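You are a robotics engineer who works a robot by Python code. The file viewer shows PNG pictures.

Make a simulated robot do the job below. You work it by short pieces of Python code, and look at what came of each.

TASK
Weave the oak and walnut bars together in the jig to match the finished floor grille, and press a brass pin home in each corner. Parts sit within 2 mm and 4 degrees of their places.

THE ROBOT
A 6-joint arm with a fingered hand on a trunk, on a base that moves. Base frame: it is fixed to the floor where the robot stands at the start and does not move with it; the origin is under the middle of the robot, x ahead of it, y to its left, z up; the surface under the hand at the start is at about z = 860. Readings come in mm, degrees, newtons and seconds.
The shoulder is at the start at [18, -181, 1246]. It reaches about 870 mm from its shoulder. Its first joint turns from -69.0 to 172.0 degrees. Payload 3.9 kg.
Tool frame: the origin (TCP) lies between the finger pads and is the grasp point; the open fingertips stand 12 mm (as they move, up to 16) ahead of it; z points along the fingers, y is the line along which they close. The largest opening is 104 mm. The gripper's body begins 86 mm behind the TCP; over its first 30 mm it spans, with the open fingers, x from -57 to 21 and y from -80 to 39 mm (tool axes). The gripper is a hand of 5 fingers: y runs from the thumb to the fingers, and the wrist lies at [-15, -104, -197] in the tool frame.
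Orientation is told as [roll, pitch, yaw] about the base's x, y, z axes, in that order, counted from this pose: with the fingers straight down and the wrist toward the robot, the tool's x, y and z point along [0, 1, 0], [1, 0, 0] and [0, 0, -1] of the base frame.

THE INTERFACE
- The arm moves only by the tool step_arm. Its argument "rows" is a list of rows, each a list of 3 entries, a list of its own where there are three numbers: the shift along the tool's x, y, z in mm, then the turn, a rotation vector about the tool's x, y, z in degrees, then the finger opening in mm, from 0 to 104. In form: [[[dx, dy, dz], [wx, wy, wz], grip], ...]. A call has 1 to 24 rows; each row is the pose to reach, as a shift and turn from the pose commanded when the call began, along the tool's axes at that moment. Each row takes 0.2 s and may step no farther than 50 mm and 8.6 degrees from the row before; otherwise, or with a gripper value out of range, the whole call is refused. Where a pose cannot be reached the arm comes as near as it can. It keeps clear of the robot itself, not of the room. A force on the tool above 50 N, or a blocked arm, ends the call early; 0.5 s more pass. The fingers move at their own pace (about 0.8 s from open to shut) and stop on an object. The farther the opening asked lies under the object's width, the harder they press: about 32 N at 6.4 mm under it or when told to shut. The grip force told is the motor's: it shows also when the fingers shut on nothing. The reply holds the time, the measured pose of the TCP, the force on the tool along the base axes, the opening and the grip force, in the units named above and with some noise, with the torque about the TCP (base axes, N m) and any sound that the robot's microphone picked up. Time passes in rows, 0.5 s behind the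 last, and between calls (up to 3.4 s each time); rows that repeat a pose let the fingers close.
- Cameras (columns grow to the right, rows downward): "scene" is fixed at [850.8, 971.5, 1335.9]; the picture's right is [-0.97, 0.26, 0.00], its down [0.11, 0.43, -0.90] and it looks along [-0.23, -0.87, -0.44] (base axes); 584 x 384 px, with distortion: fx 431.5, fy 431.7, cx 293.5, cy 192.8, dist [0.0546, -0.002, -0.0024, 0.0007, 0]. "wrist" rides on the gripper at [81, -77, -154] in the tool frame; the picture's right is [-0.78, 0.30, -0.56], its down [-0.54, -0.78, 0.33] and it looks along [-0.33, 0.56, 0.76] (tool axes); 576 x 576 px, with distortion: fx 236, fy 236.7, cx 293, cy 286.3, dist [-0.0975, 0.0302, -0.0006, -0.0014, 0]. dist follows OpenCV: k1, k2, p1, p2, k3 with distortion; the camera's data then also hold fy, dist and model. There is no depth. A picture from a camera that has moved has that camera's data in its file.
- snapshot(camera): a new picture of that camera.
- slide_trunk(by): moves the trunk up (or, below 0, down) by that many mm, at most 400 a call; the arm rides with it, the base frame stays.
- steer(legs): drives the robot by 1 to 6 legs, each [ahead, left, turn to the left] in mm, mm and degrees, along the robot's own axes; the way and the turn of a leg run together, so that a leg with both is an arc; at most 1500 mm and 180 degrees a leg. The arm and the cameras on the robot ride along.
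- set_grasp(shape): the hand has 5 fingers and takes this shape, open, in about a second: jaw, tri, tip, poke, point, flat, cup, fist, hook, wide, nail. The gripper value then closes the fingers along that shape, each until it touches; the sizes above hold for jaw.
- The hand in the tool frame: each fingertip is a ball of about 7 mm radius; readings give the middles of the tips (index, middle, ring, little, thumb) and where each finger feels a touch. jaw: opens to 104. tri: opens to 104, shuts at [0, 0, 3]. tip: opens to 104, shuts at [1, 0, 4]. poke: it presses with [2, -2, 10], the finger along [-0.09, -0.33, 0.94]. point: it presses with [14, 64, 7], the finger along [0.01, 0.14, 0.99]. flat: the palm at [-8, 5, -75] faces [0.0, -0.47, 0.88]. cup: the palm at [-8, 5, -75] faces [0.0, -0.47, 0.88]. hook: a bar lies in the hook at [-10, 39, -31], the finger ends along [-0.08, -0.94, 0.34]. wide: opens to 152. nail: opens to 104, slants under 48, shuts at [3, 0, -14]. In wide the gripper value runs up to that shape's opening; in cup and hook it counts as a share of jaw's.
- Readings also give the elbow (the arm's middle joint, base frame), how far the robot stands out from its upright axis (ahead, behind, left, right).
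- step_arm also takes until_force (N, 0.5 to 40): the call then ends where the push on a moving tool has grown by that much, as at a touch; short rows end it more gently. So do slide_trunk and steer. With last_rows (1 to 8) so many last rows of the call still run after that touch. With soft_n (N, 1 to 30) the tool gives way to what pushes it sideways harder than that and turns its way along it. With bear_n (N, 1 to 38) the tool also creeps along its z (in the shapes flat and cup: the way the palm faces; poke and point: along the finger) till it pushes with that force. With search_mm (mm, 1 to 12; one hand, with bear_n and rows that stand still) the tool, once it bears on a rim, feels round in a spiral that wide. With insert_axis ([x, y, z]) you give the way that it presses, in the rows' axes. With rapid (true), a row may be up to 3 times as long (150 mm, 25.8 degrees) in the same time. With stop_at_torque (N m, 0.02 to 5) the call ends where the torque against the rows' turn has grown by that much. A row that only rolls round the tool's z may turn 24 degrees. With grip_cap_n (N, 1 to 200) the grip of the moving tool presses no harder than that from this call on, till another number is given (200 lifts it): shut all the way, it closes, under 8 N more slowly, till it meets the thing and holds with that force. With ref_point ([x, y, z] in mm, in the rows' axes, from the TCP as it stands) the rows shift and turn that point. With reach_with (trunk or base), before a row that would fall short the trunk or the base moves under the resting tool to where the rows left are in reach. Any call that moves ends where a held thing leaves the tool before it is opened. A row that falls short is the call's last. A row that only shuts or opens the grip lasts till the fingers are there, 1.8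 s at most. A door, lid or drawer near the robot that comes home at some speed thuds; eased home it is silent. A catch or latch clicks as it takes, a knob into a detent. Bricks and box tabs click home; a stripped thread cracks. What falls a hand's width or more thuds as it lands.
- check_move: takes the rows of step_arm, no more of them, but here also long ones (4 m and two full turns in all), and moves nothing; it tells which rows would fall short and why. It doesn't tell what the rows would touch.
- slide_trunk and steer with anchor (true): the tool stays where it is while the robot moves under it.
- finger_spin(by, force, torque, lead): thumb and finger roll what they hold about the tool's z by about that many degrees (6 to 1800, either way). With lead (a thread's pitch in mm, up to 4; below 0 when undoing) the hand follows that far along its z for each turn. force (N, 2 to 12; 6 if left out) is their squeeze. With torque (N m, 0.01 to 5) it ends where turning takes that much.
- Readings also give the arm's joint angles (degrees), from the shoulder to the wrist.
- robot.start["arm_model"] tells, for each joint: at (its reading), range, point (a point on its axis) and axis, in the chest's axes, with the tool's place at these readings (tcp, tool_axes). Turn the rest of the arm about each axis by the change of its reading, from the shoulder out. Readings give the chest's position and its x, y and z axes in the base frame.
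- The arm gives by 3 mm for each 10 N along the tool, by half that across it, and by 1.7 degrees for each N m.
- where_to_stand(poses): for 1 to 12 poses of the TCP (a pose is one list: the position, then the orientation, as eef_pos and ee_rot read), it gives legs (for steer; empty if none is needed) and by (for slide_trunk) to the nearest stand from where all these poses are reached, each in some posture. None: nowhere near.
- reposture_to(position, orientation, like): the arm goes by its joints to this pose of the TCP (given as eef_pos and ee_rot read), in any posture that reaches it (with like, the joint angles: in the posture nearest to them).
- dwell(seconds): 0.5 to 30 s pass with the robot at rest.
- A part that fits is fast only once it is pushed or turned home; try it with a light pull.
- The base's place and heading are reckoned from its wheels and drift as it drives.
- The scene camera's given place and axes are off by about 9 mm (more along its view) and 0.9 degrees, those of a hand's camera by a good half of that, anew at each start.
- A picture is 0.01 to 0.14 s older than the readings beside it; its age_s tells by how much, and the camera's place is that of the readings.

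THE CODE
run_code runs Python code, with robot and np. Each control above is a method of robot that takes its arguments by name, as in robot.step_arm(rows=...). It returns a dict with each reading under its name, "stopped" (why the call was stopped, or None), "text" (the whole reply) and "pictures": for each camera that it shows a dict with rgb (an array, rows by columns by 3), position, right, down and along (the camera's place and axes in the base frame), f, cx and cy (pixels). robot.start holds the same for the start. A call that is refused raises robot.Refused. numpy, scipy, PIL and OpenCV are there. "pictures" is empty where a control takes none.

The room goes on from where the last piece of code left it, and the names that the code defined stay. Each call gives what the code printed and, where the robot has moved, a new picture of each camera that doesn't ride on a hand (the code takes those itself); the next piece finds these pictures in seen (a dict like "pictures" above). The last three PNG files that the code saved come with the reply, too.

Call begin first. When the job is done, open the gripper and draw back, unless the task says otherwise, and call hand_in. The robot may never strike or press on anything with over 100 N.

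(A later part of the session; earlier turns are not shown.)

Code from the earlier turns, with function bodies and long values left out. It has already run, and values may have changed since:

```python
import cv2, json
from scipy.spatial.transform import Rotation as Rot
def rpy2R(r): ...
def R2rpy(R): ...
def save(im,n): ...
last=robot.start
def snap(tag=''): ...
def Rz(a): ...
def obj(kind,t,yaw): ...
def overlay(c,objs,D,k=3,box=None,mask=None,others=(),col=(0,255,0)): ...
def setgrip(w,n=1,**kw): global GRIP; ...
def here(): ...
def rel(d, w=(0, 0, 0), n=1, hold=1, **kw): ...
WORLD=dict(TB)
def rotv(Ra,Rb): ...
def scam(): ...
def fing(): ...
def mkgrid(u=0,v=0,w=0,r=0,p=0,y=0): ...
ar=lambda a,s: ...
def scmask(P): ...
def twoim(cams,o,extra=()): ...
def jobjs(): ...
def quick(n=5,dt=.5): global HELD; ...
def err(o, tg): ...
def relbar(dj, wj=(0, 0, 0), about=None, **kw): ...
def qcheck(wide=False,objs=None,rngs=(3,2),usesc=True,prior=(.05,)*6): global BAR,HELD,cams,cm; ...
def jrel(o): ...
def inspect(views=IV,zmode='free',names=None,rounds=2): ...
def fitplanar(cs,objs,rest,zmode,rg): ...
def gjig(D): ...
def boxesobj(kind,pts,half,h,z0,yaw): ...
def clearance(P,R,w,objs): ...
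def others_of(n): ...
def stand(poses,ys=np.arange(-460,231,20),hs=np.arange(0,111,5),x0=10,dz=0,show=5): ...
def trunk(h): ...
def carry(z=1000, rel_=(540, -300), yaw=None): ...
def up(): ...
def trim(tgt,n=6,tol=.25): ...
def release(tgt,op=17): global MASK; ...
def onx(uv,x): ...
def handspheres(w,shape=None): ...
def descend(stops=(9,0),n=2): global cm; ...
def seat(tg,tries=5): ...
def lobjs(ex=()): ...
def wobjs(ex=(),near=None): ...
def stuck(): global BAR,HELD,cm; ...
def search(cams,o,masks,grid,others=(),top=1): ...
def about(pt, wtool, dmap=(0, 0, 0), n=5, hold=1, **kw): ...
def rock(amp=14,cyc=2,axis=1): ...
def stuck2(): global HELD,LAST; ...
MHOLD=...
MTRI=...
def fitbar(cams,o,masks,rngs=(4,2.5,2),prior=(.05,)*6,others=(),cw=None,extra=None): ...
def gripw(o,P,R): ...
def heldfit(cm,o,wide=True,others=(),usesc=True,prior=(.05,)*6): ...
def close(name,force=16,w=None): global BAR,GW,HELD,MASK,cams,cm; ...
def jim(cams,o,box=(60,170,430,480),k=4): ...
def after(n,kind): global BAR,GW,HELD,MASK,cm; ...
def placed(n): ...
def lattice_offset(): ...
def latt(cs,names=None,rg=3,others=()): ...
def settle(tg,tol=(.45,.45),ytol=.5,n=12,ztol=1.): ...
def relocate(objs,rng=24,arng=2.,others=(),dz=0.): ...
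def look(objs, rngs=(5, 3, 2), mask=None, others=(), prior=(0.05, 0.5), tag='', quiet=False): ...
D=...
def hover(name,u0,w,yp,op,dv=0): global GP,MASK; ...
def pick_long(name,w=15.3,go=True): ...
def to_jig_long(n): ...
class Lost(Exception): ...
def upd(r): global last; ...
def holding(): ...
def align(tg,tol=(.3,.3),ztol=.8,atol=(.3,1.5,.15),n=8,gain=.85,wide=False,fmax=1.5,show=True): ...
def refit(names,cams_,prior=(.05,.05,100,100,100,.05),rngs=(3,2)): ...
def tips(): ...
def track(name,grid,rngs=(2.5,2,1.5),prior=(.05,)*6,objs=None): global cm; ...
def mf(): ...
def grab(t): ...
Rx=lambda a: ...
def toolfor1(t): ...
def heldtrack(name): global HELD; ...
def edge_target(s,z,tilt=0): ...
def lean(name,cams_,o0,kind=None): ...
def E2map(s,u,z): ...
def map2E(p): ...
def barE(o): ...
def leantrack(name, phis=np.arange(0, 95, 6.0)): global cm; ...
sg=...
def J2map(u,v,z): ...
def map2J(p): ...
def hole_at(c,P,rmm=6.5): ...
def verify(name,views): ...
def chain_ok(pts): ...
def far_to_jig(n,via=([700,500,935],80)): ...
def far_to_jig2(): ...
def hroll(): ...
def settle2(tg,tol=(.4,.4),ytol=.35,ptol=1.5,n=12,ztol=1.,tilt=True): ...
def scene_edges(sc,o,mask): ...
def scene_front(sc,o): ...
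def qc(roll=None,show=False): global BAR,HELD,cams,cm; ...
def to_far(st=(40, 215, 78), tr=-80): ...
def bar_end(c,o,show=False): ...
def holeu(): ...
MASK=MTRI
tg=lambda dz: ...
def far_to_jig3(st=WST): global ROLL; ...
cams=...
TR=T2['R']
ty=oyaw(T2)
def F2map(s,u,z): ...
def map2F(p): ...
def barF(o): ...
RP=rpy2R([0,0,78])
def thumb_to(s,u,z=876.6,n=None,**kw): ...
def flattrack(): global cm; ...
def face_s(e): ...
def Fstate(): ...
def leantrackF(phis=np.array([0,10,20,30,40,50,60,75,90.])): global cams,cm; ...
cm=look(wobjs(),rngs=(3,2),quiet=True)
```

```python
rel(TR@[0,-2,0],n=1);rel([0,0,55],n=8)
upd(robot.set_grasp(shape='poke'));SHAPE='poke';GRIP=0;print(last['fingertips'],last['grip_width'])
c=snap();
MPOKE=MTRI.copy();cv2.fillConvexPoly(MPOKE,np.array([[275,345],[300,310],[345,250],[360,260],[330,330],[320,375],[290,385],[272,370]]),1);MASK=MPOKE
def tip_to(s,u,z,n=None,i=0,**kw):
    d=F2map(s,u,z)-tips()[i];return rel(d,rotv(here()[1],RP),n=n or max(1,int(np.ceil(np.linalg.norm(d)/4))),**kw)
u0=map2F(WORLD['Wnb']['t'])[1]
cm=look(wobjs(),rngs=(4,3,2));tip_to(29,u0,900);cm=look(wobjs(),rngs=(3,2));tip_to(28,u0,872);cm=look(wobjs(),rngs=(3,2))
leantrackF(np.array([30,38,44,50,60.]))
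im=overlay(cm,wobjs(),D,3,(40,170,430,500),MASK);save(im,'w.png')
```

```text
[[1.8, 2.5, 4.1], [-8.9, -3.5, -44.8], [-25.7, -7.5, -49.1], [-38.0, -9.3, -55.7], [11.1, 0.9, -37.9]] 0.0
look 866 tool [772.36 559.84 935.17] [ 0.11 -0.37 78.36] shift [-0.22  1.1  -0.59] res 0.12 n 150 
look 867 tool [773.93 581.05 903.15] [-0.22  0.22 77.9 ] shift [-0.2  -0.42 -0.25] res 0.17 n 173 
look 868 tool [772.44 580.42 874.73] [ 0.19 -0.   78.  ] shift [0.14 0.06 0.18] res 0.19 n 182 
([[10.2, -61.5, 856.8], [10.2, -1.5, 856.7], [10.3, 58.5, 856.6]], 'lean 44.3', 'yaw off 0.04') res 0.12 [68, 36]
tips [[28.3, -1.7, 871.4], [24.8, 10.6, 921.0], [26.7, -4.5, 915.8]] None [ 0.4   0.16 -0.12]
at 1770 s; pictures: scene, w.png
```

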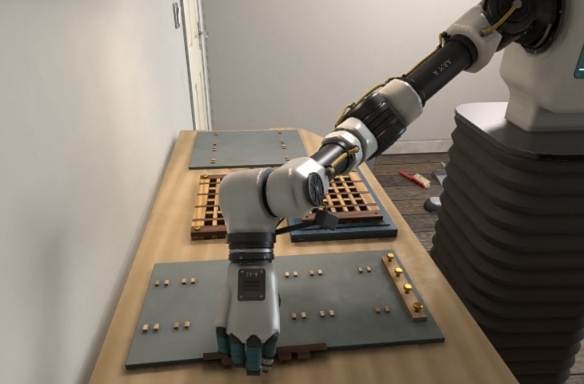

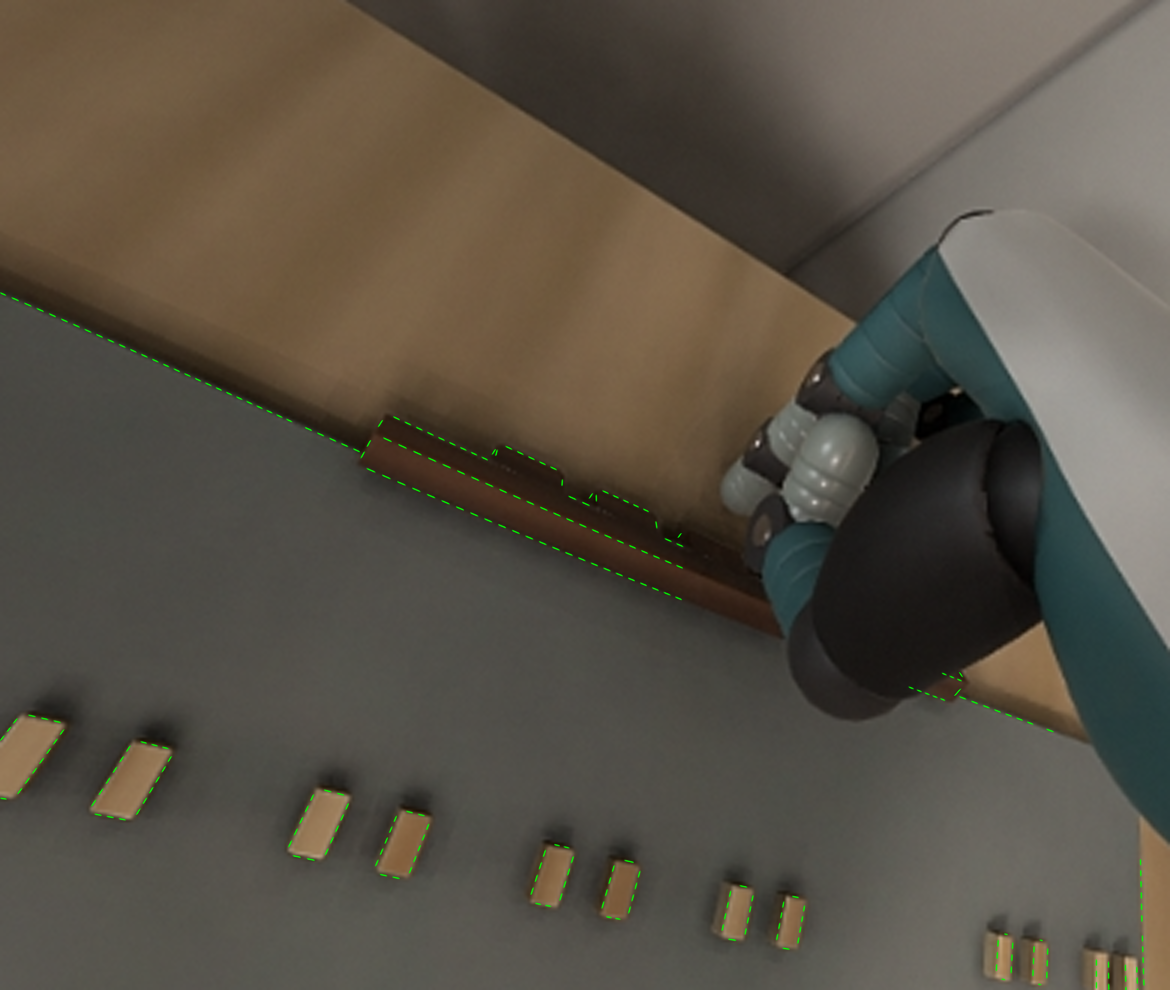

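```python
tip_to(25,u0,866.8,until_force=2);cm=look(wobjs(),rngs=(3,2),quiet=True);print(map2F(tips()[0]),last.get('touch'))
tip_to(19.5,u0,865.7,n=8,until_force=2.5)
leantrackF(np.array([38,44,50,56,62,70,80,90.]))
save(overlay(cm,wobjs(),D,3,(40,170,430,500),MASK),'w.png');save(overlay(cams[1],[WORLD['Wnb']],D,6,(180,310,350,384)),'s.png')
```

```text
[ 24.97  -1.95 867.34] None
([[6.5, -61.2, 857.4], [6.6, -1.2, 857.3], [6.7, 58.8, 857.2]], 'lean 57.2', 'yaw off 0.09') res 0.05 [52, 13]
tips [[18.5, 0.4, 865.9], [15.9, 11.1, 914.9], [17.8, -4.0, 909.7]] None [0.03 0.04 0.86]
at 1774 s; pictures: scene, w.png, s.png
```

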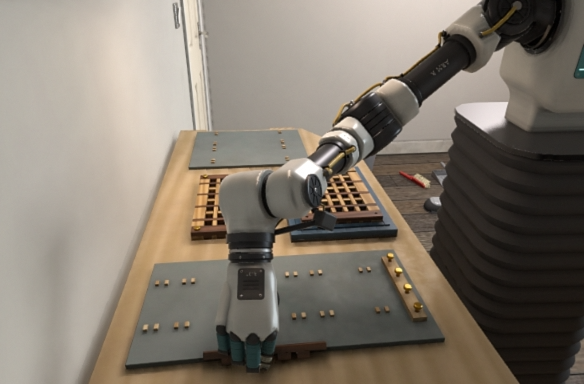

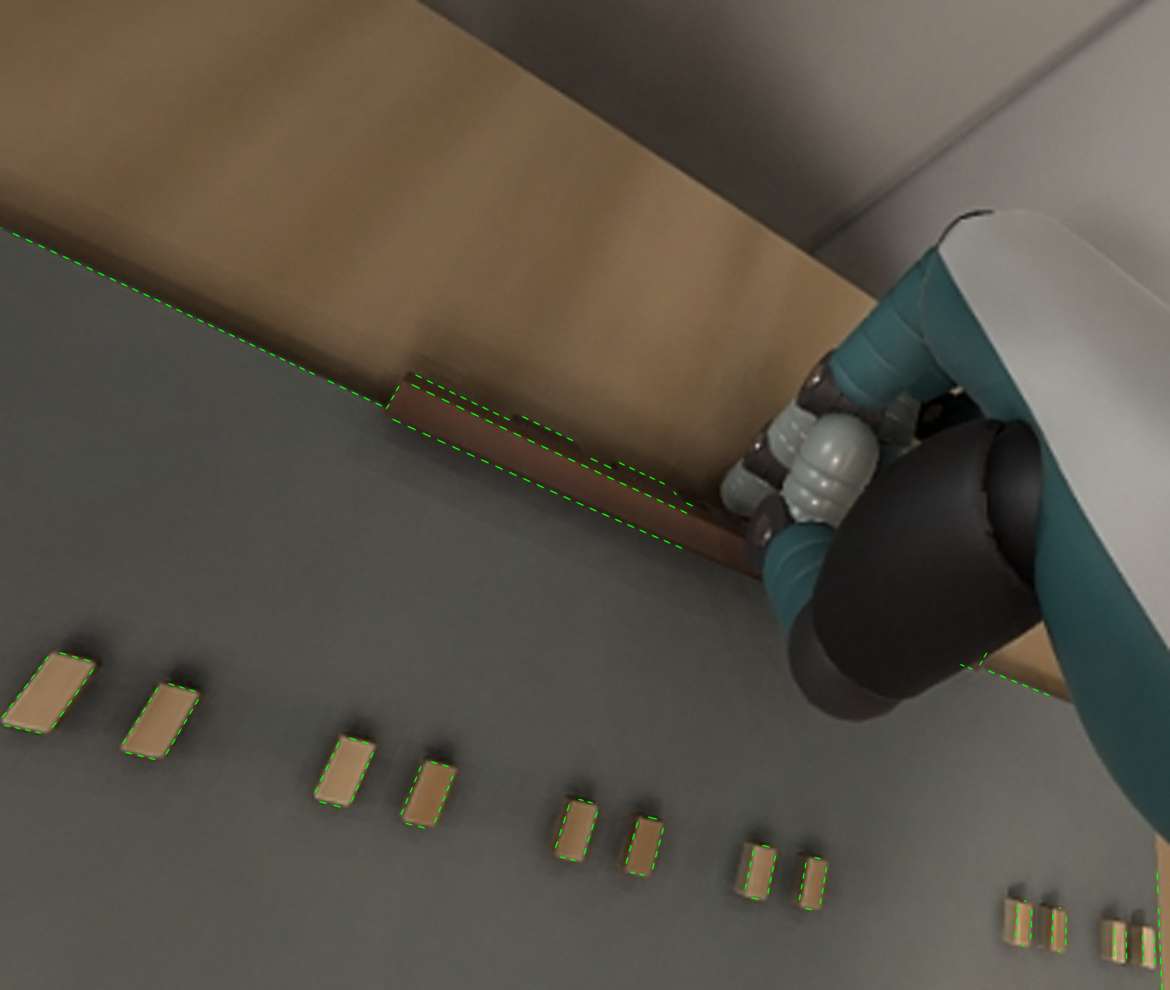

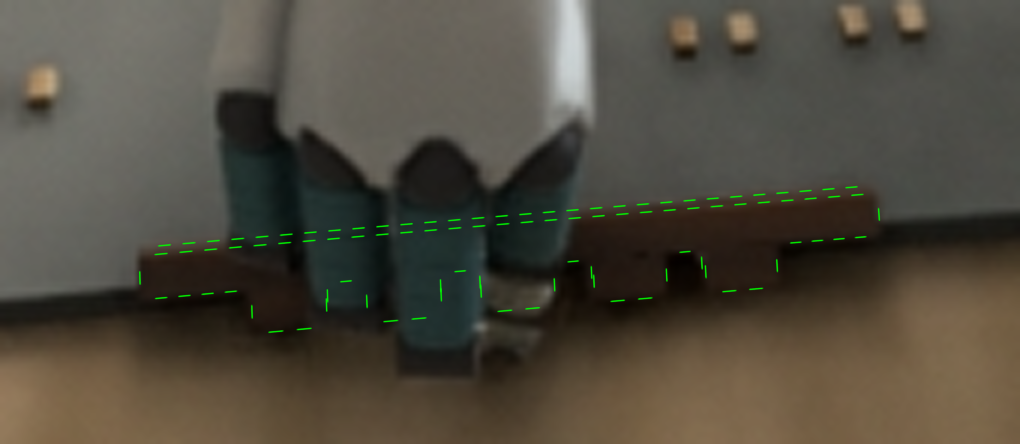

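```python
rel(TR@[0,-3.2,-.2],n=6,until_force=2.5)
leantrackF(np.array([50,56,62,68,74,80,90.]))
if float(barF(WORLD['Wnb'])[1].split()[1])>71:
    rel(TR@[0,6,.5],n=12);leantrackF(np.array([50,56,62,68,74,80,90.]))
save(overlay(cm,wobjs(),D,3,(40,170,430,500),MASK),'w.png');save(overlay(cams[1],[WORLD['Wnb']],D,6,(180,310,350,384)),'s.png')
```

```text
([[3.1, -61.2, 856.8], [3.5, -1.2, 856.8], [3.9, 58.8, 856.9]], 'lean 73.9', 'yaw off 0.35') res 0.07 [21, 36]
tips [[17.8, 1.5, 865.6], [12.6, 11.9, 915.3], [14.5, -3.2, 910.1]] None [0.31 0.65 0.15]
([[4.4, -61.3, 856.9], [4.5, -1.3, 856.8], [4.6, 58.7, 856.7]], 'lean 68.9', 'yaw off 0.10') res 0.06 [22, 16]
tips [[23.3, 1.4, 866.1], [18.2, 11.6, 915.6], [20.2, -3.5, 910.4]] [[5.0, 4.3, 11.2], None, None, None, None] [-0.35 -0.11  0.82]
at 1779 s; pictures: scene, w.png, s.png
```

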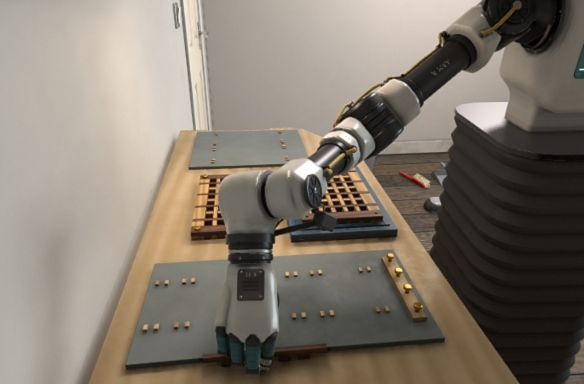

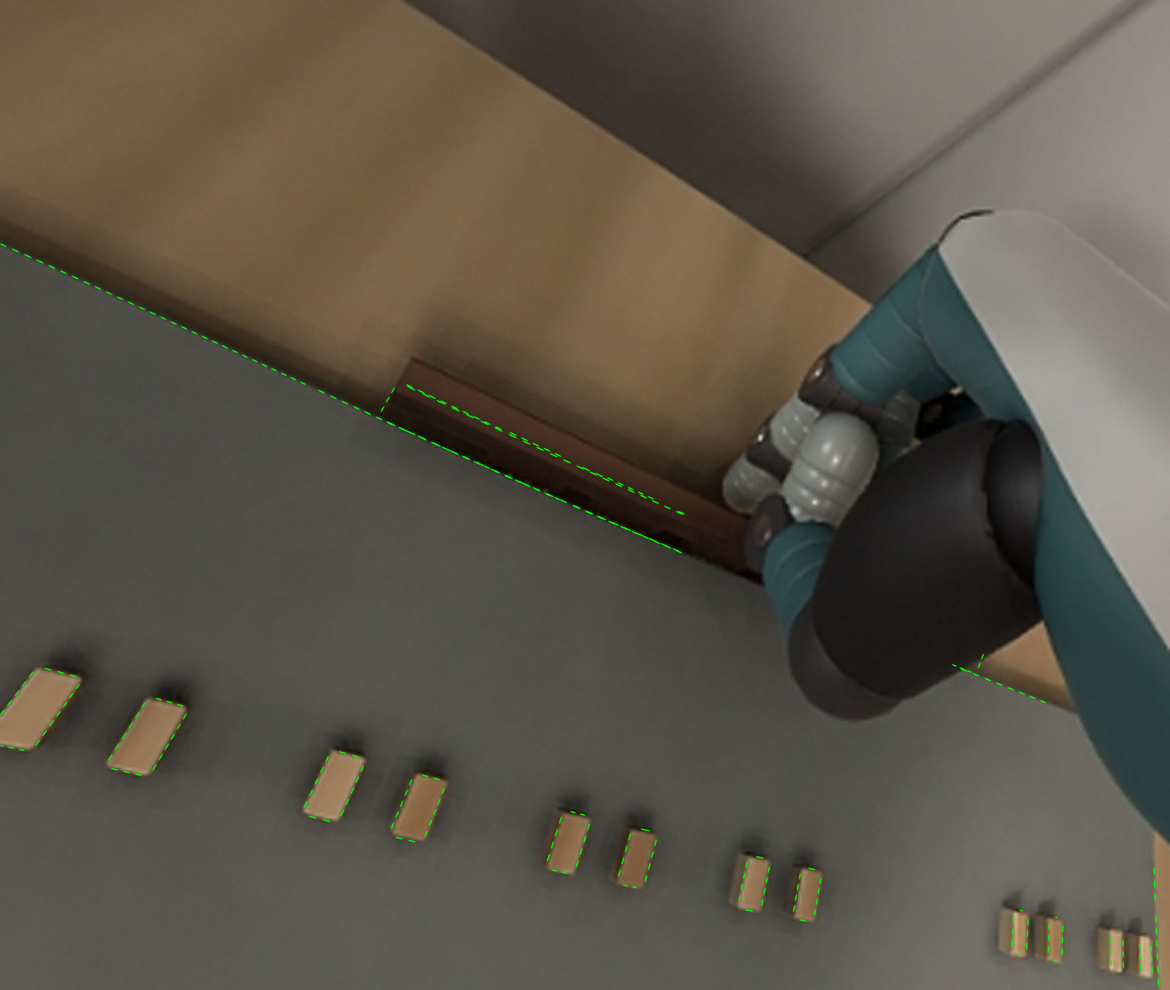

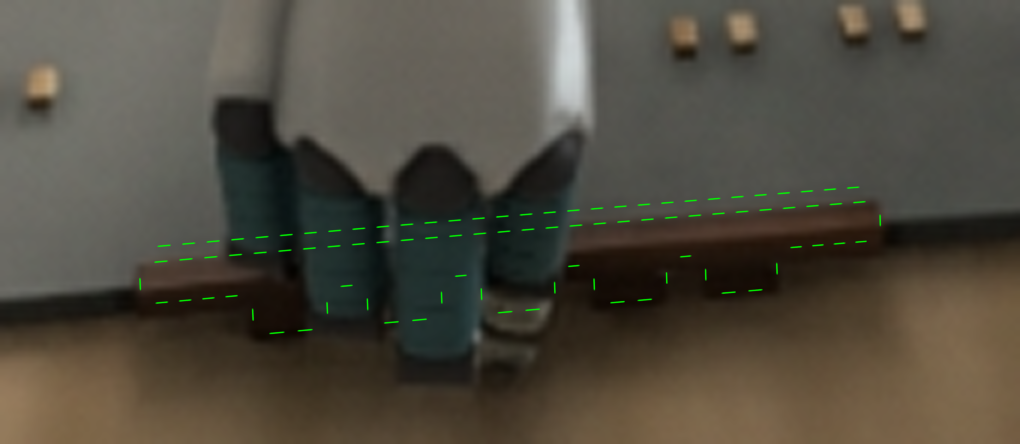

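```python
ms=[MASK,scmask(here())];res=[]
for ph in (80,90,100,110):
    best=None
    for sA in np.arange(1,12,.7):
        Rb=Rz(ty)@Rx(90-ph);o=obj('Wn',F2map(sA,u0,856.8+max(0,8*np.sin(np.radians(ph-90))))-Rb@[0,-3.95,0],Rb)
        r=search(cams,o,ms,mkgrid(ar(1,1),0,ar(1,1),0,0,ar(1.5,.5)),wobjs(['Wnb']))
        if best is None or r[2]>best[2]: best=r
    o,x,e,n_,sd=fitbar(cams,best[0],ms,(2,1.5),(.05,.1,.1,.05,.5,.1),others=wobjs(['Wnb']));print(ph,round(best[2]),barF(o),e,n_);res.append(o)
WORLD['Wnb']=res[1]
save(overlay(cm,wobjs(),D,5,(130,250,330,400),MASK),'w.png');save(overlay(cams[1],[WORLD['Wnb']],D,6,(180,310,350,384)),'s.png')
```

```text
80 364 ([[-1.0, -61.4, 852.0], [-0.9, -1.4, 852.0], [-0.8, 58.6, 851.9]], 'lean 88.9', 'yaw off 0.11') 0.0732963598103478 [20, 36]
90 402 ([[2.8, -61.4, 857.1], [2.8, -1.4, 857.0], [2.8, 58.6, 856.9]], 'lean 91.7', 'yaw off -0.01') 0.11862259269364309 [54, 36]
100 331 ([[2.8, -61.4, 857.3], [2.8, -1.4, 857.1], [2.7, 58.6, 857.0]], 'lean 92.0', 'yaw off -0.06') 0.11957898173672886 [55, 36]
110 345 ([[2.3, -61.4, 858.8], [2.5, -1.4, 858.8], [2.7, 58.6, 858.8]], 'lean 116.9', 'yaw off 0.22') 0.09398575257190275 [55, 28]
at 1779 s; pictures: w.png, s.png
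```

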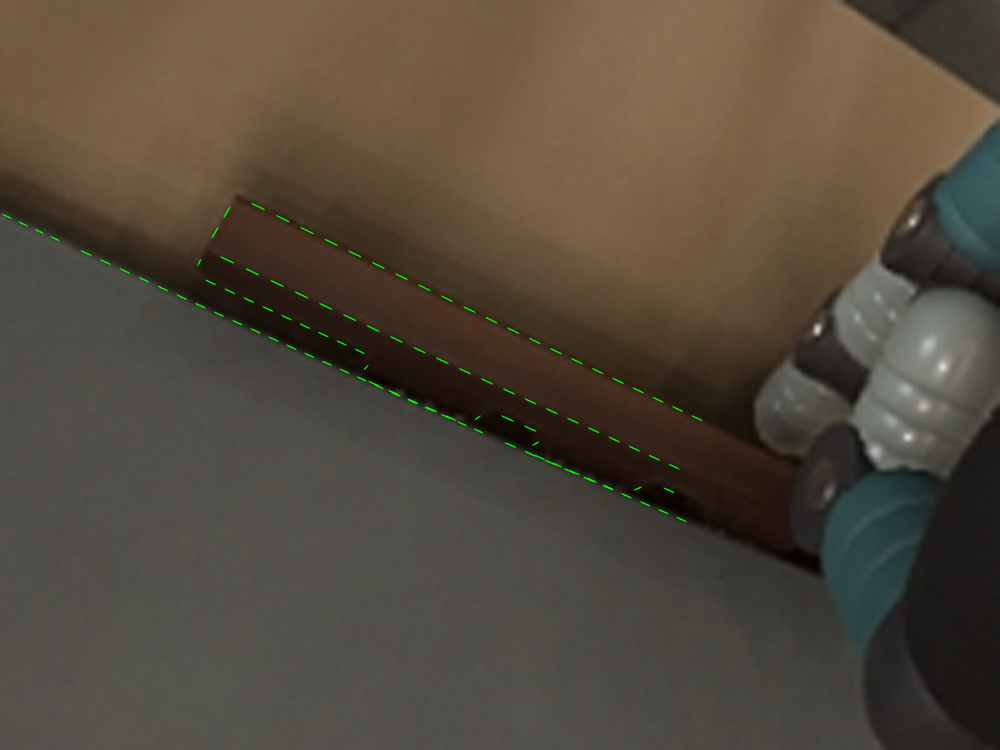

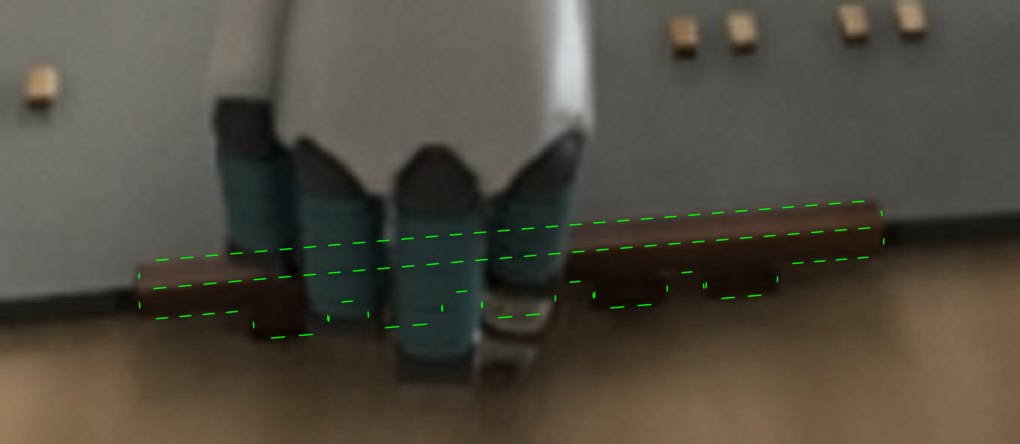

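```python
rel(TR@[0,3,3],n=2);rel([0,0,55],n=8)
upd(robot.set_grasp(shape='tri'));SHAPE='tri';MASK=MTRI;setgrip(13,3)
o=WORLD['Wnb'];WORLD['Wnb']=obj('Wn',F2map(6.75,map2F(o['t'])[1],856.9),ty)
RP=rpy2R([0,0,ty+90])@Rx(-6*sg);print('fingers side up comp',RP[2,1],last['fingertips'])
cm=look(wobjs(),rngs=(4,3,2))
print(chain_ok([(F2map(6,0,890),RP),(F2map(30,0,872),RP)]))
thumb_to(-7,u0,895);cm=look(wobjs(),rngs=(3,2));refit(['Wnb'],[cm]);print(barF(WORLD['Wnb']))
thumb_to(-7,u0,884);cm=look(wobjs(),rngs=(3,2));print(map2F(tips()[[0,1,4]]))
save(overlay(cm,wobjs(),D,3,(40,170,430,500),MASK),'w.png')
```

```text
fingers side up comp -0.10452846326765347 [[8.2, 14.1, 3.6], [-8.9, 13.1, 4.1], [-25.4, -7.5, -54.9], [-35.9, -7.9, -60.5], [-0.4, -14.1, 3.6]]
look 874 tool [773.23 577.63 926.6 ] [ 0.08  0.1  77.9 ] shift [ 0.84 -0.   -0.13] res 0.14 n 158 
[(np.float64(0.0), 45, [33.0, 53.0, 53.0, 60.0, -70.0, -35.0]), (np.float64(0.0), 34, [46.0, 47.0, 36.0, 52.0, -68.0, -43.0])]
look 875 tool [765.62 558.2  898.54] [-0.27  5.57 82.45] shift [-0.51  0.    0.04] res 0.12 n 149 
Wnb moved [ 0.1   0.05 -0.   -0.   -0.   -0.24] res 0.30 [46] [766.53 558.74 856.9 ] [-0.   -0.   -8.01]
([[3.1, -61.3, 856.9], [2.8, -1.3, 856.9], [2.6, 58.7, 856.9]], 'lean 90.0', 'yaw off -0.24')
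look 876 tool [765.9  559.57 886.49] [-0.04  6.2  82.03] shift [ 0.57 -1.85  0.65] res 0.13 n 149 
[[ 21.19 -10.14 881.38]
 [ 20.09   6.96 881.  ]
 [ -6.87  -1.64 884.43]]
at 1791 s; pictures: scene, w.png
```

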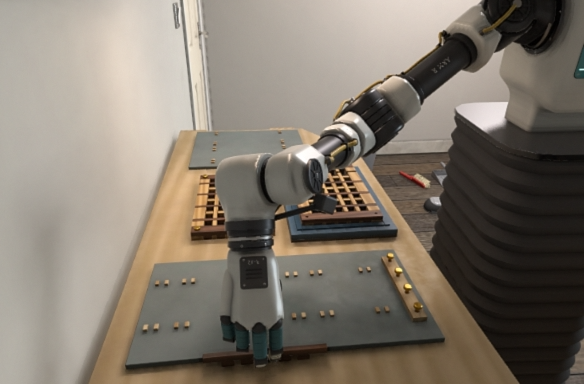

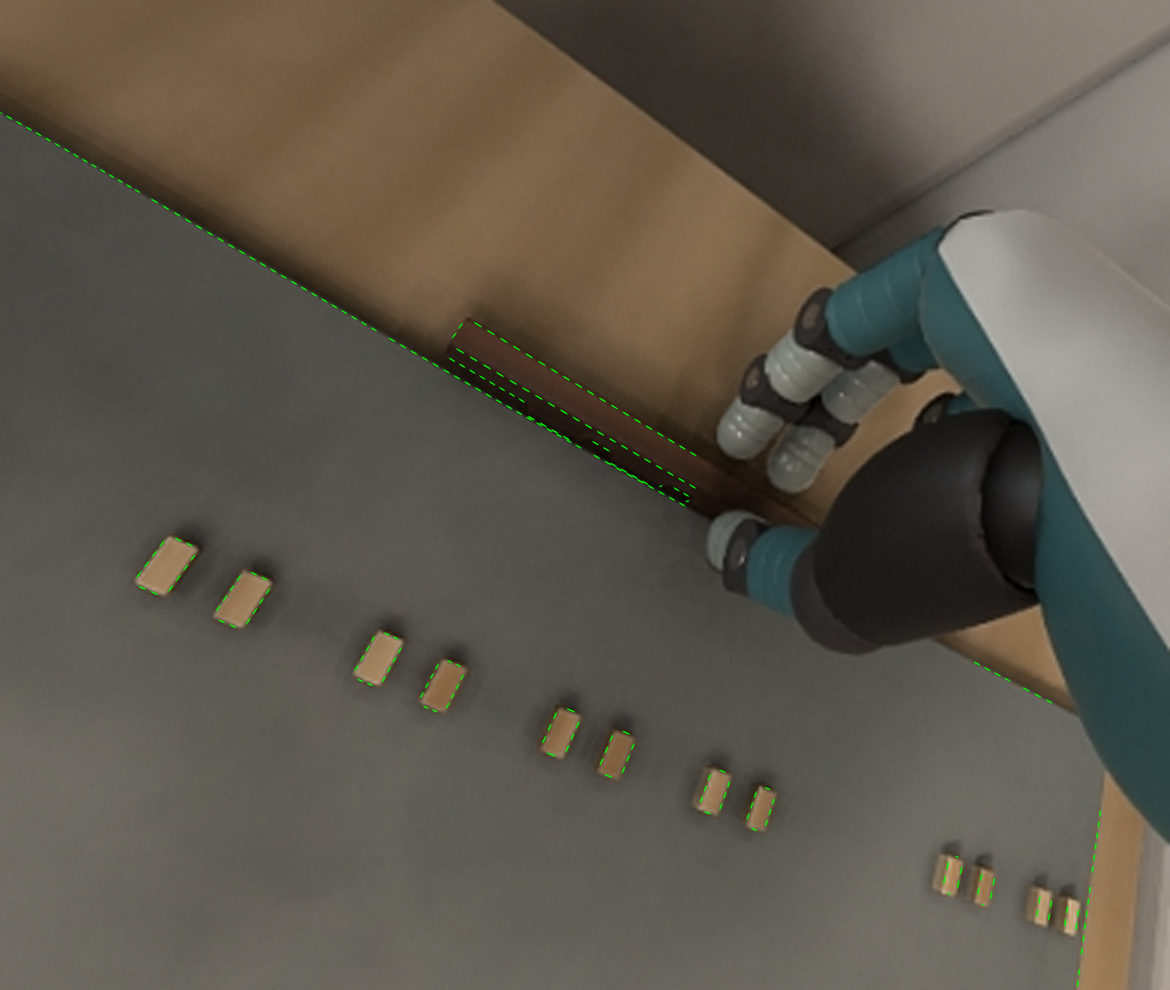

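```python
thumb_to(-6.8,u0,877.5,n=6,until_force=2);cm=look(wobjs(),rngs=(3,2),quiet=True);print(map2F(tips()[[0,1,4]]),last.get('touch'),mf())
setgrip(13,5,bear_n=1.);cm=look(wobjs(),rngs=(3,2),quiet=True);print(map2F(tips()[[0,1,4]]),last.get('touch'),mf())
def uptrack(grid=None):
    global cm,cams
    cm=look(wobjs(['Wnb']),rngs=(3,2),others=[WORLD['Wnb']],quiet=True);cams=[cm,scam()];ms=[MASK,scmask(here())]
    o,g,s=search(cams,WORLD['Wnb'],ms,mkgrid(ar(2,1),ar(4,.7),0,ar(16,4),0,ar(5,.5)) if grid is None else grid,wobjs(['Wnb']))
    o,x,e,n_,sd=fitbar(cams,o,ms,(2,1.5),(.05,.05,.5,.05,.5,.05),others=wobjs(['Wnb']));WORLD['Wnb']=o;print(barF(o),'res %.2f'%e,n_,map2F(tips()[[0,1,4]]).round(1).tolist())
t=last.get('touch') or [None]*5
if t[4] is not None and t[4][2]>9:
    setgrip(0,grip_cap_n=3);fing();MASK=MHOLD;uptrack()
    save(overlay(cm,wobjs(),D,3,(40,170,430,500),MASK),'w.png');save(overlay(cams[1],[WORLD['Wnb']],D,6,(180,310,350,384)),'s.png')
```

```text
look 877 tool [766.07 555.16 879.36] [-0.07  6.13 82.1 ] shift [-1.3  -0.5  -0.23] res 0.23 n 123 DOUBTFUL
[[ 16.84  -9.39 874.26]
 [ 15.76   7.71 873.89]
 [-11.22  -0.85 877.28]] None [-0.09 -0.12 -0.1 ]
[[ 19.79  -9.29 872.47]
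 [ 18.68   7.8  872.1 ]
 [ -8.28  -0.79 875.52]] None [-0.07 -0.17 -0.14]
at 1795 s; pictures: scene
```

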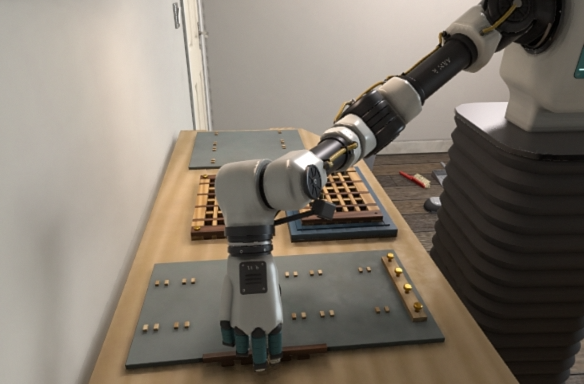

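```python
cm=look(wobjs(['Wnb']),rngs=(4,3,2),others=[WORLD['Wnb']]);print(map2F(tips()[[0,1,4]]))
uptrack()
save(overlay(cm,wobjs(),D,3,(40,170,430,500),MASK),'w.png');save(overlay(cams[1],[WORLD['Wnb']],D,6,(180,310,350,384)),'s.png')
```

```text
look 879 tool [766.49 558.14 877.57] [-0.02  6.21 82.05] shift [ 0.04  0.07 -0.01] res 0.13 n 123 
[[ 19.85  -9.37 872.46]
 [ 18.75   7.73 872.08]
 [ -8.21  -0.85 875.51]]
([[2.9, -61.3, 857.1], [2.9, -1.3, 857.0], [2.9, 58.7, 856.9]], 'lean 91.7', 'yaw off 0.00') res 0.10 [49, 39] [[19.8, -9.4, 872.4], [18.7, 7.7, 872.1], [-8.2, -0.8, 875.5]]
at 1796 s; pictures: scene, w.png, s.png
```

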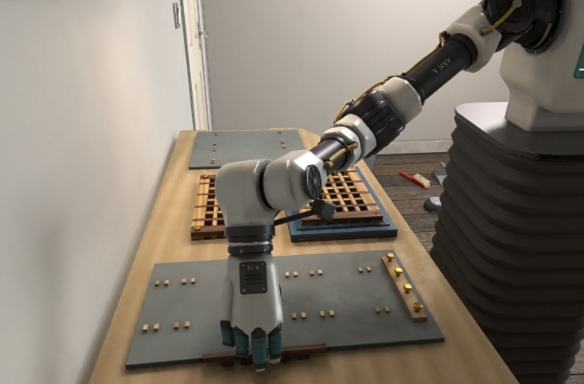

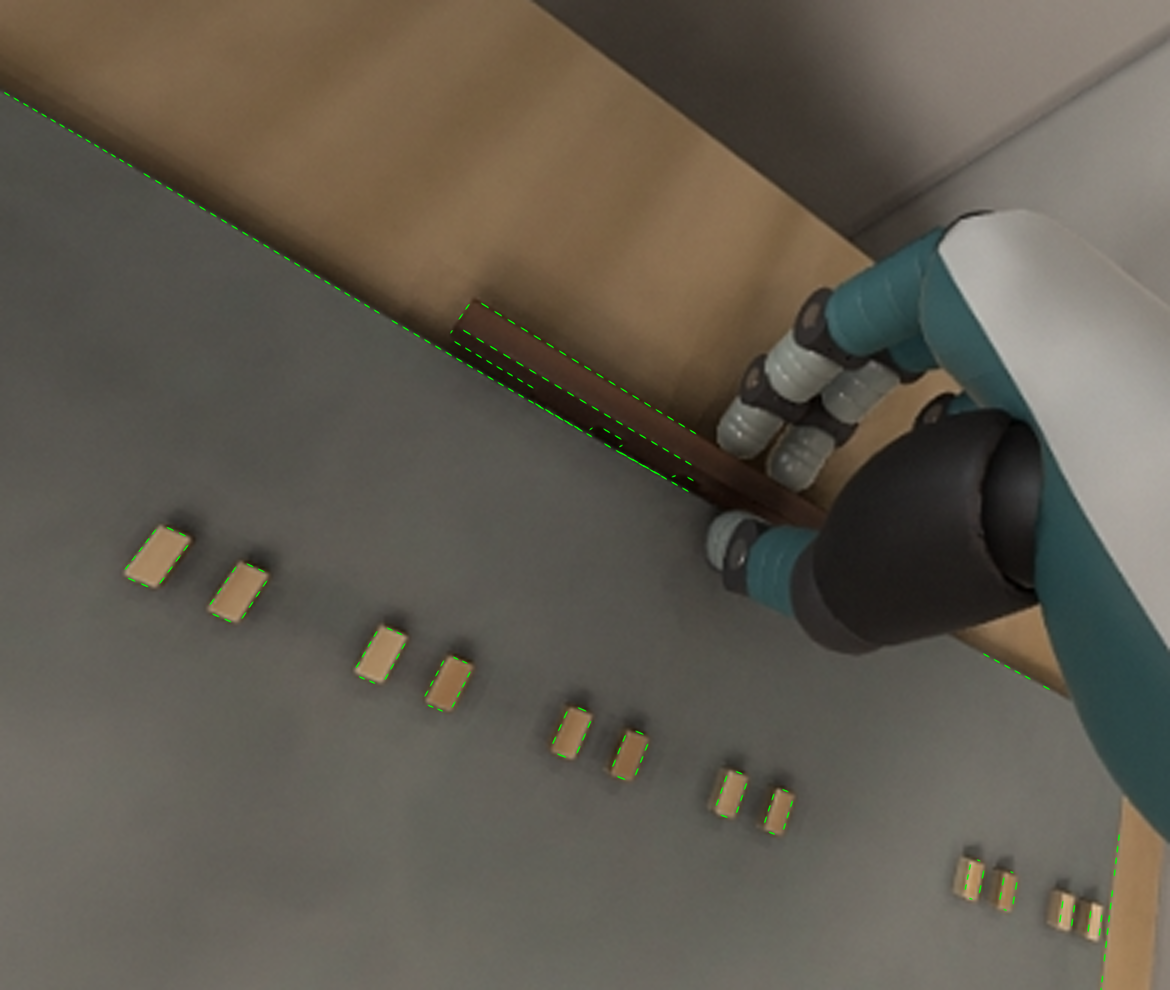

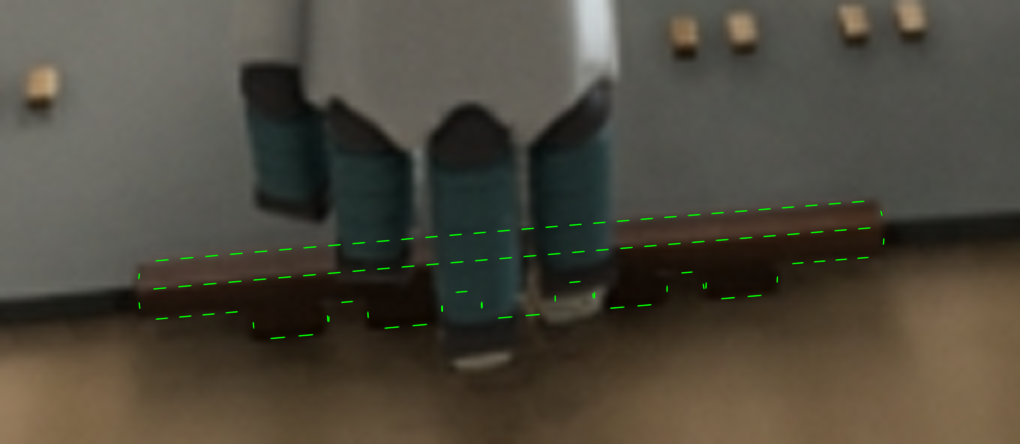

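```python
import inspect as _I
rel(TR@np.array([0,1,0]),n=1)
print(map2F(tips()[[0,1,4]]).round(1).tolist())
setgrip(13,5,bear_n=1.);print(mf());fing();print(map2F(tips()[[0,1,4]]).round(1).tolist())
cm=snap();save(cm['rgb'],'w.png') if False else None
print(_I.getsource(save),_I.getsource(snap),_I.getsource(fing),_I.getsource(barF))
```

```text
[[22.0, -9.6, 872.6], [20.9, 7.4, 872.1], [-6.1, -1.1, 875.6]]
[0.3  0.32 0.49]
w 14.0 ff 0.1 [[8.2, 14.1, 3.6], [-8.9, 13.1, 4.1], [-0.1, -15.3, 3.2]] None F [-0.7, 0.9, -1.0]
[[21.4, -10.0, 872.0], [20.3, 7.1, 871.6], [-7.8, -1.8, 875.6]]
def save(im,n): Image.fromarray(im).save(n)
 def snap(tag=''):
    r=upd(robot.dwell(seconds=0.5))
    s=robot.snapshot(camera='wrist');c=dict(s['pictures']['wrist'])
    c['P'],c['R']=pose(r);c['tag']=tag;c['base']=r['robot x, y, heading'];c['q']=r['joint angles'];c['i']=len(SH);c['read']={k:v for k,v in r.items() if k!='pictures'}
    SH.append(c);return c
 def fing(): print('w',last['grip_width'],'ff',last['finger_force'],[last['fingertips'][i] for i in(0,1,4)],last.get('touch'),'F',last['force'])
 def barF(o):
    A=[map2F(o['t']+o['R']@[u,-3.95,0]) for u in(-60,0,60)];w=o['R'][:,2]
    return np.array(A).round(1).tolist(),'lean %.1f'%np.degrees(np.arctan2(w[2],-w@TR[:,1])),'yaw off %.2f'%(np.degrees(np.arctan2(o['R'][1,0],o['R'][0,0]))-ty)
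at 1799 s; pictures: scene
```

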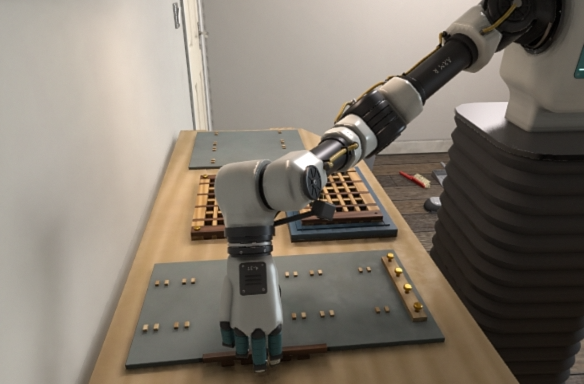

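```python
setgrip(13,8,bear_n=1.5);print(mf());fing();print(map2F(tips()[[0,1,4]]).round(1).tolist())
MASK=MHOLD;uptrack();save(cm['rgb'],'w.png')
```

```text
[ 0.1  -0.07  1.74]
w 12.4 ff 0.0 [[8.2, 14.1, 3.6], [-8.9, 13.1, 4.1], [0.2, -13.6, 2.9]] [None, None, None, None, [3.3, -17.7, 11.6]] F [0.6, 0.4, 0.7]
[[22.0, -10.5, 871.6], [20.9, 6.5, 871.3], [-5.5, -2.6, 875.3]]
([[2.8, -61.3, 857.1], [2.8, -1.3, 857.0], [2.8, 58.7, 856.8]], 'lean 92.0', 'yaw off -0.01') res 0.11 [54, 40] [[21.4, -9.0, 872.2], [20.3, 8.1, 871.8], [-6.1, -1.1, 875.9]]
at 1801 s; pictures: scene, w.png
```

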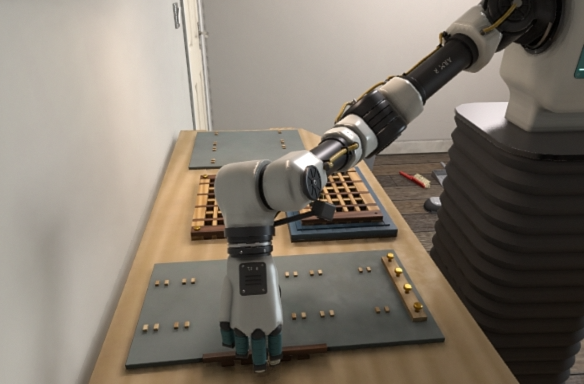

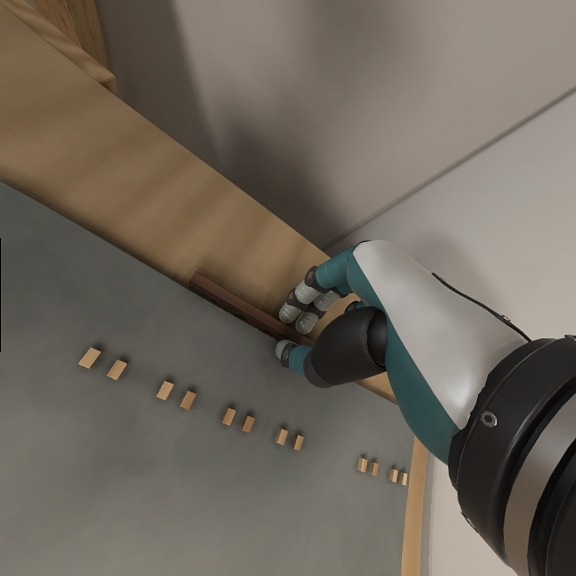

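```python
setgrip(0,grip_cap_n=3);fing();print(mf())
uptrack();save(cm['rgb'],'w.png')
```

```text
w 2.7 ff 3.1 [[8.8, 8.8, 3.9], [-9.1, 8.8, 4.1], [0.5, -12.3, 3.0]] [[9.5, 3.1, 5.4], [-9.4, 2.4, 3.7], None, None, [0.7, -9.1, 5.8]] F [-1.3, -0.8, 1.8]
[-0.41 -0.2   1.84]
([[1.4, -61.3, 857.5], [1.1, -1.3, 857.3], [0.8, 58.7, 857.2]], 'lean 93.4', 'yaw off -0.31') res 0.08 [44, 37] [[15.6, -9.5, 872.8], [15.6, 8.4, 872.6], [-4.2, 0.0, 876.4]]
at 1803 s; pictures: scene, w.png
```

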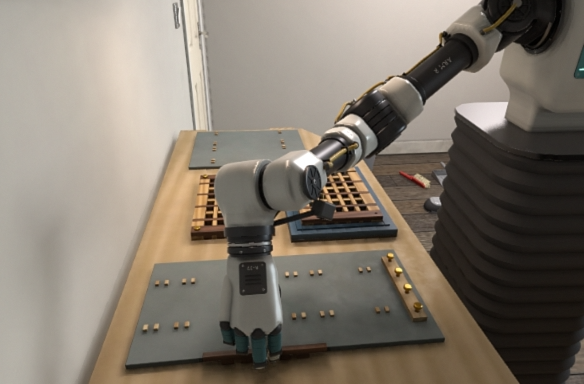

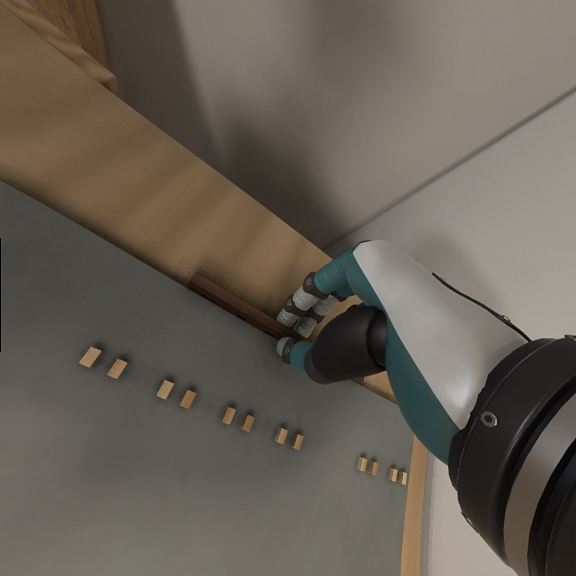

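```python
def shiftW(ds):
    o=WORLD['Wnb'];o2=dict(o);o2['t']=o['t']+TR@np.array([0,ds,0]);WORLD['Wnb']=o2
print(WORLD['Wnb'].keys())
rel(TR@np.array([0,6,0]),n=6,until_force=4);fing();shiftW(5.5);uptrack();save(cm['rgb'],'w.png')
```

```text
dict_keys(['kind', 't', 'R'])
w 3.2 ff 3.7 [[8.8, 8.8, 3.9], [-9.1, 8.8, 4.1], [-0.8, -11.3, 2.5]] [[8.5, 2.8, 4.5], [-9.0, 2.7, 4.2], None, None, [0.7, -7.0, 4.9]] F [-0.7, -0.3, 1.7]
([[7.3, -61.6, 858.2], [6.4, -1.6, 857.7], [5.4, 58.4, 857.3]], 'lean 96.1', 'yaw off -0.91') res 0.10 [53, 42] [[21.6, -9.8, 872.7], [21.5, 8.1, 872.5], [1.7, -0.2, 876.3]]
at 1805 s; pictures: scene, w.png
```

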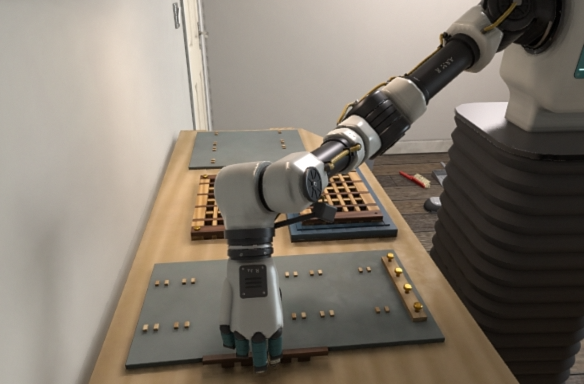

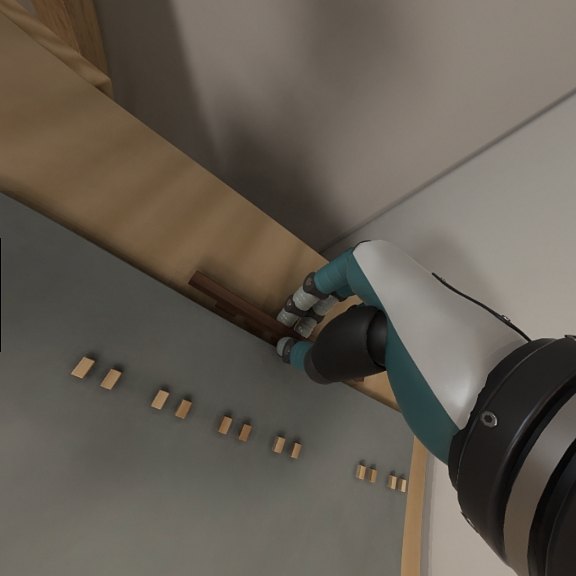

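```python
rel(TR@np.array([0,6,0]),n=6,until_force=4);fing();shiftW(6);uptrack()
if abs(float(barF(WORLD['Wnb'])[1].split()[1])-90)<12:
    rel(TR@np.array([0,6,0]),n=6,until_force=4);fing();shiftW(6);uptrack()
print(mf());save(cm['rgb'],'w.png')
```

```text
w 1.8 ff 3.0 [[8.8, 8.8, 3.9], [-9.1, 8.8, 4.1], [1.2, -10.9, 4.0]] [[8.9, 3.6, 3.6], [-8.6, 1.9, 4.5], None, None, [1.2, -5.0, 3.4]] F [-0.5, -0.3, 1.1]
([[14.3, -61.9, 858.2], [12.8, -2.0, 857.7], [11.4, 58.0, 857.2]], 'lean 96.9', 'yaw off -1.37') res 0.10 [57, 40] [[28.3, -9.5, 872.7], [28.2, 8.4, 872.5], [8.7, -1.9, 874.8]]
w 1.8 ff 3.5 [[8.8, 8.8, 3.9], [-8.7, 8.1, 5.1], [1.3, -10.6, 3.0]] [[8.2, 3.2, 4.5], [-9.0, 3.2, 3.7], None, None, [0.9, -4.3, 3.4]] F [-0.8, -0.3, -0.1]
([[18.4, -62.5, 859.5], [17.6, -2.5, 858.7], [16.8, 57.5, 857.9]], 'lean 100.6', 'yaw off -0.76') res 0.15 [50, 38] [[33.7, -10.0, 873.3], [33.7, 7.3, 872.5], [14.5, -2.6, 876.3]]
[-0.55  0.29  0.27]
at 1809 s; pictures: scene, w.png
```

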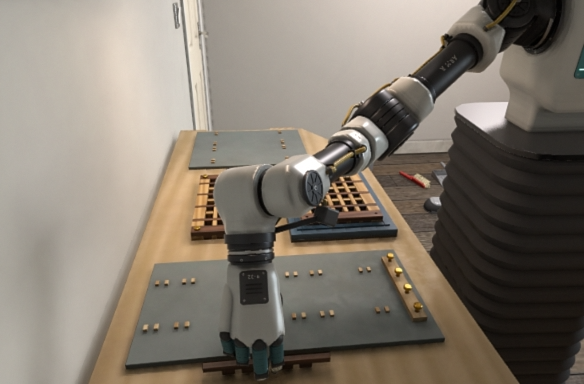

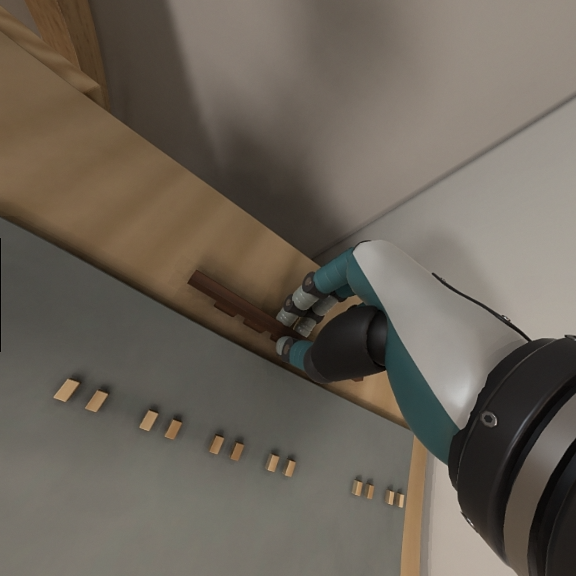

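```python
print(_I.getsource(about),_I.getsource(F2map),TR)
c0=F2map(25.5,-2.5,857.5);P,R=here()
w=TR[:,0]*6.0;dR=Rot.from_rotvec(np.radians(w)).as_matrix()
d=dR@(P-c0)-(P-c0)+np.array([0,0,-.7]);print(d)
rel(d,w,n=6);fing();print(mf())
o=WORLD['Wnb'];o2=dict(o);o2['R']=dR@o['R'];o2['t']=c0+dR@(o['t']-c0);WORLD['Wnb']=o2
uptrack();save(cm['rgb'],'w.png');print(R2rpy(here()[1]))
```

```text
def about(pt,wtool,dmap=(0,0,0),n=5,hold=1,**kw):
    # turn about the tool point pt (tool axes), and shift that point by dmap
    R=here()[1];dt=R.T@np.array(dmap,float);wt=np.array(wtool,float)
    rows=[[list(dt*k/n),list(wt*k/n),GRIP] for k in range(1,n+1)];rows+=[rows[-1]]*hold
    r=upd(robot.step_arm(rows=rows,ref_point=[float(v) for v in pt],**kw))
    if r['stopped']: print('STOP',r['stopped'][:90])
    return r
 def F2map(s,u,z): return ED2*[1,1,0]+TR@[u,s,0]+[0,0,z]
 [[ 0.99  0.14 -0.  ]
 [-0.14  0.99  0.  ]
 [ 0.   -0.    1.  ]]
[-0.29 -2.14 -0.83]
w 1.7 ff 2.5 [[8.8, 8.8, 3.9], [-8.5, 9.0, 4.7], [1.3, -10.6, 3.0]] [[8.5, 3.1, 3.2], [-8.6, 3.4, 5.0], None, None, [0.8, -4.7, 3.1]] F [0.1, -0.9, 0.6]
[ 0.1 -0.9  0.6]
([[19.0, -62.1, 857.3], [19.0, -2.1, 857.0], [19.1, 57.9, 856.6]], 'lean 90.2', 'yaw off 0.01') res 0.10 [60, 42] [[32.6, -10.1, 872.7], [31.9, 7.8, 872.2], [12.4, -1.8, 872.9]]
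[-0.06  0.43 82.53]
at 1811 s; pictures: scene, w.png
```

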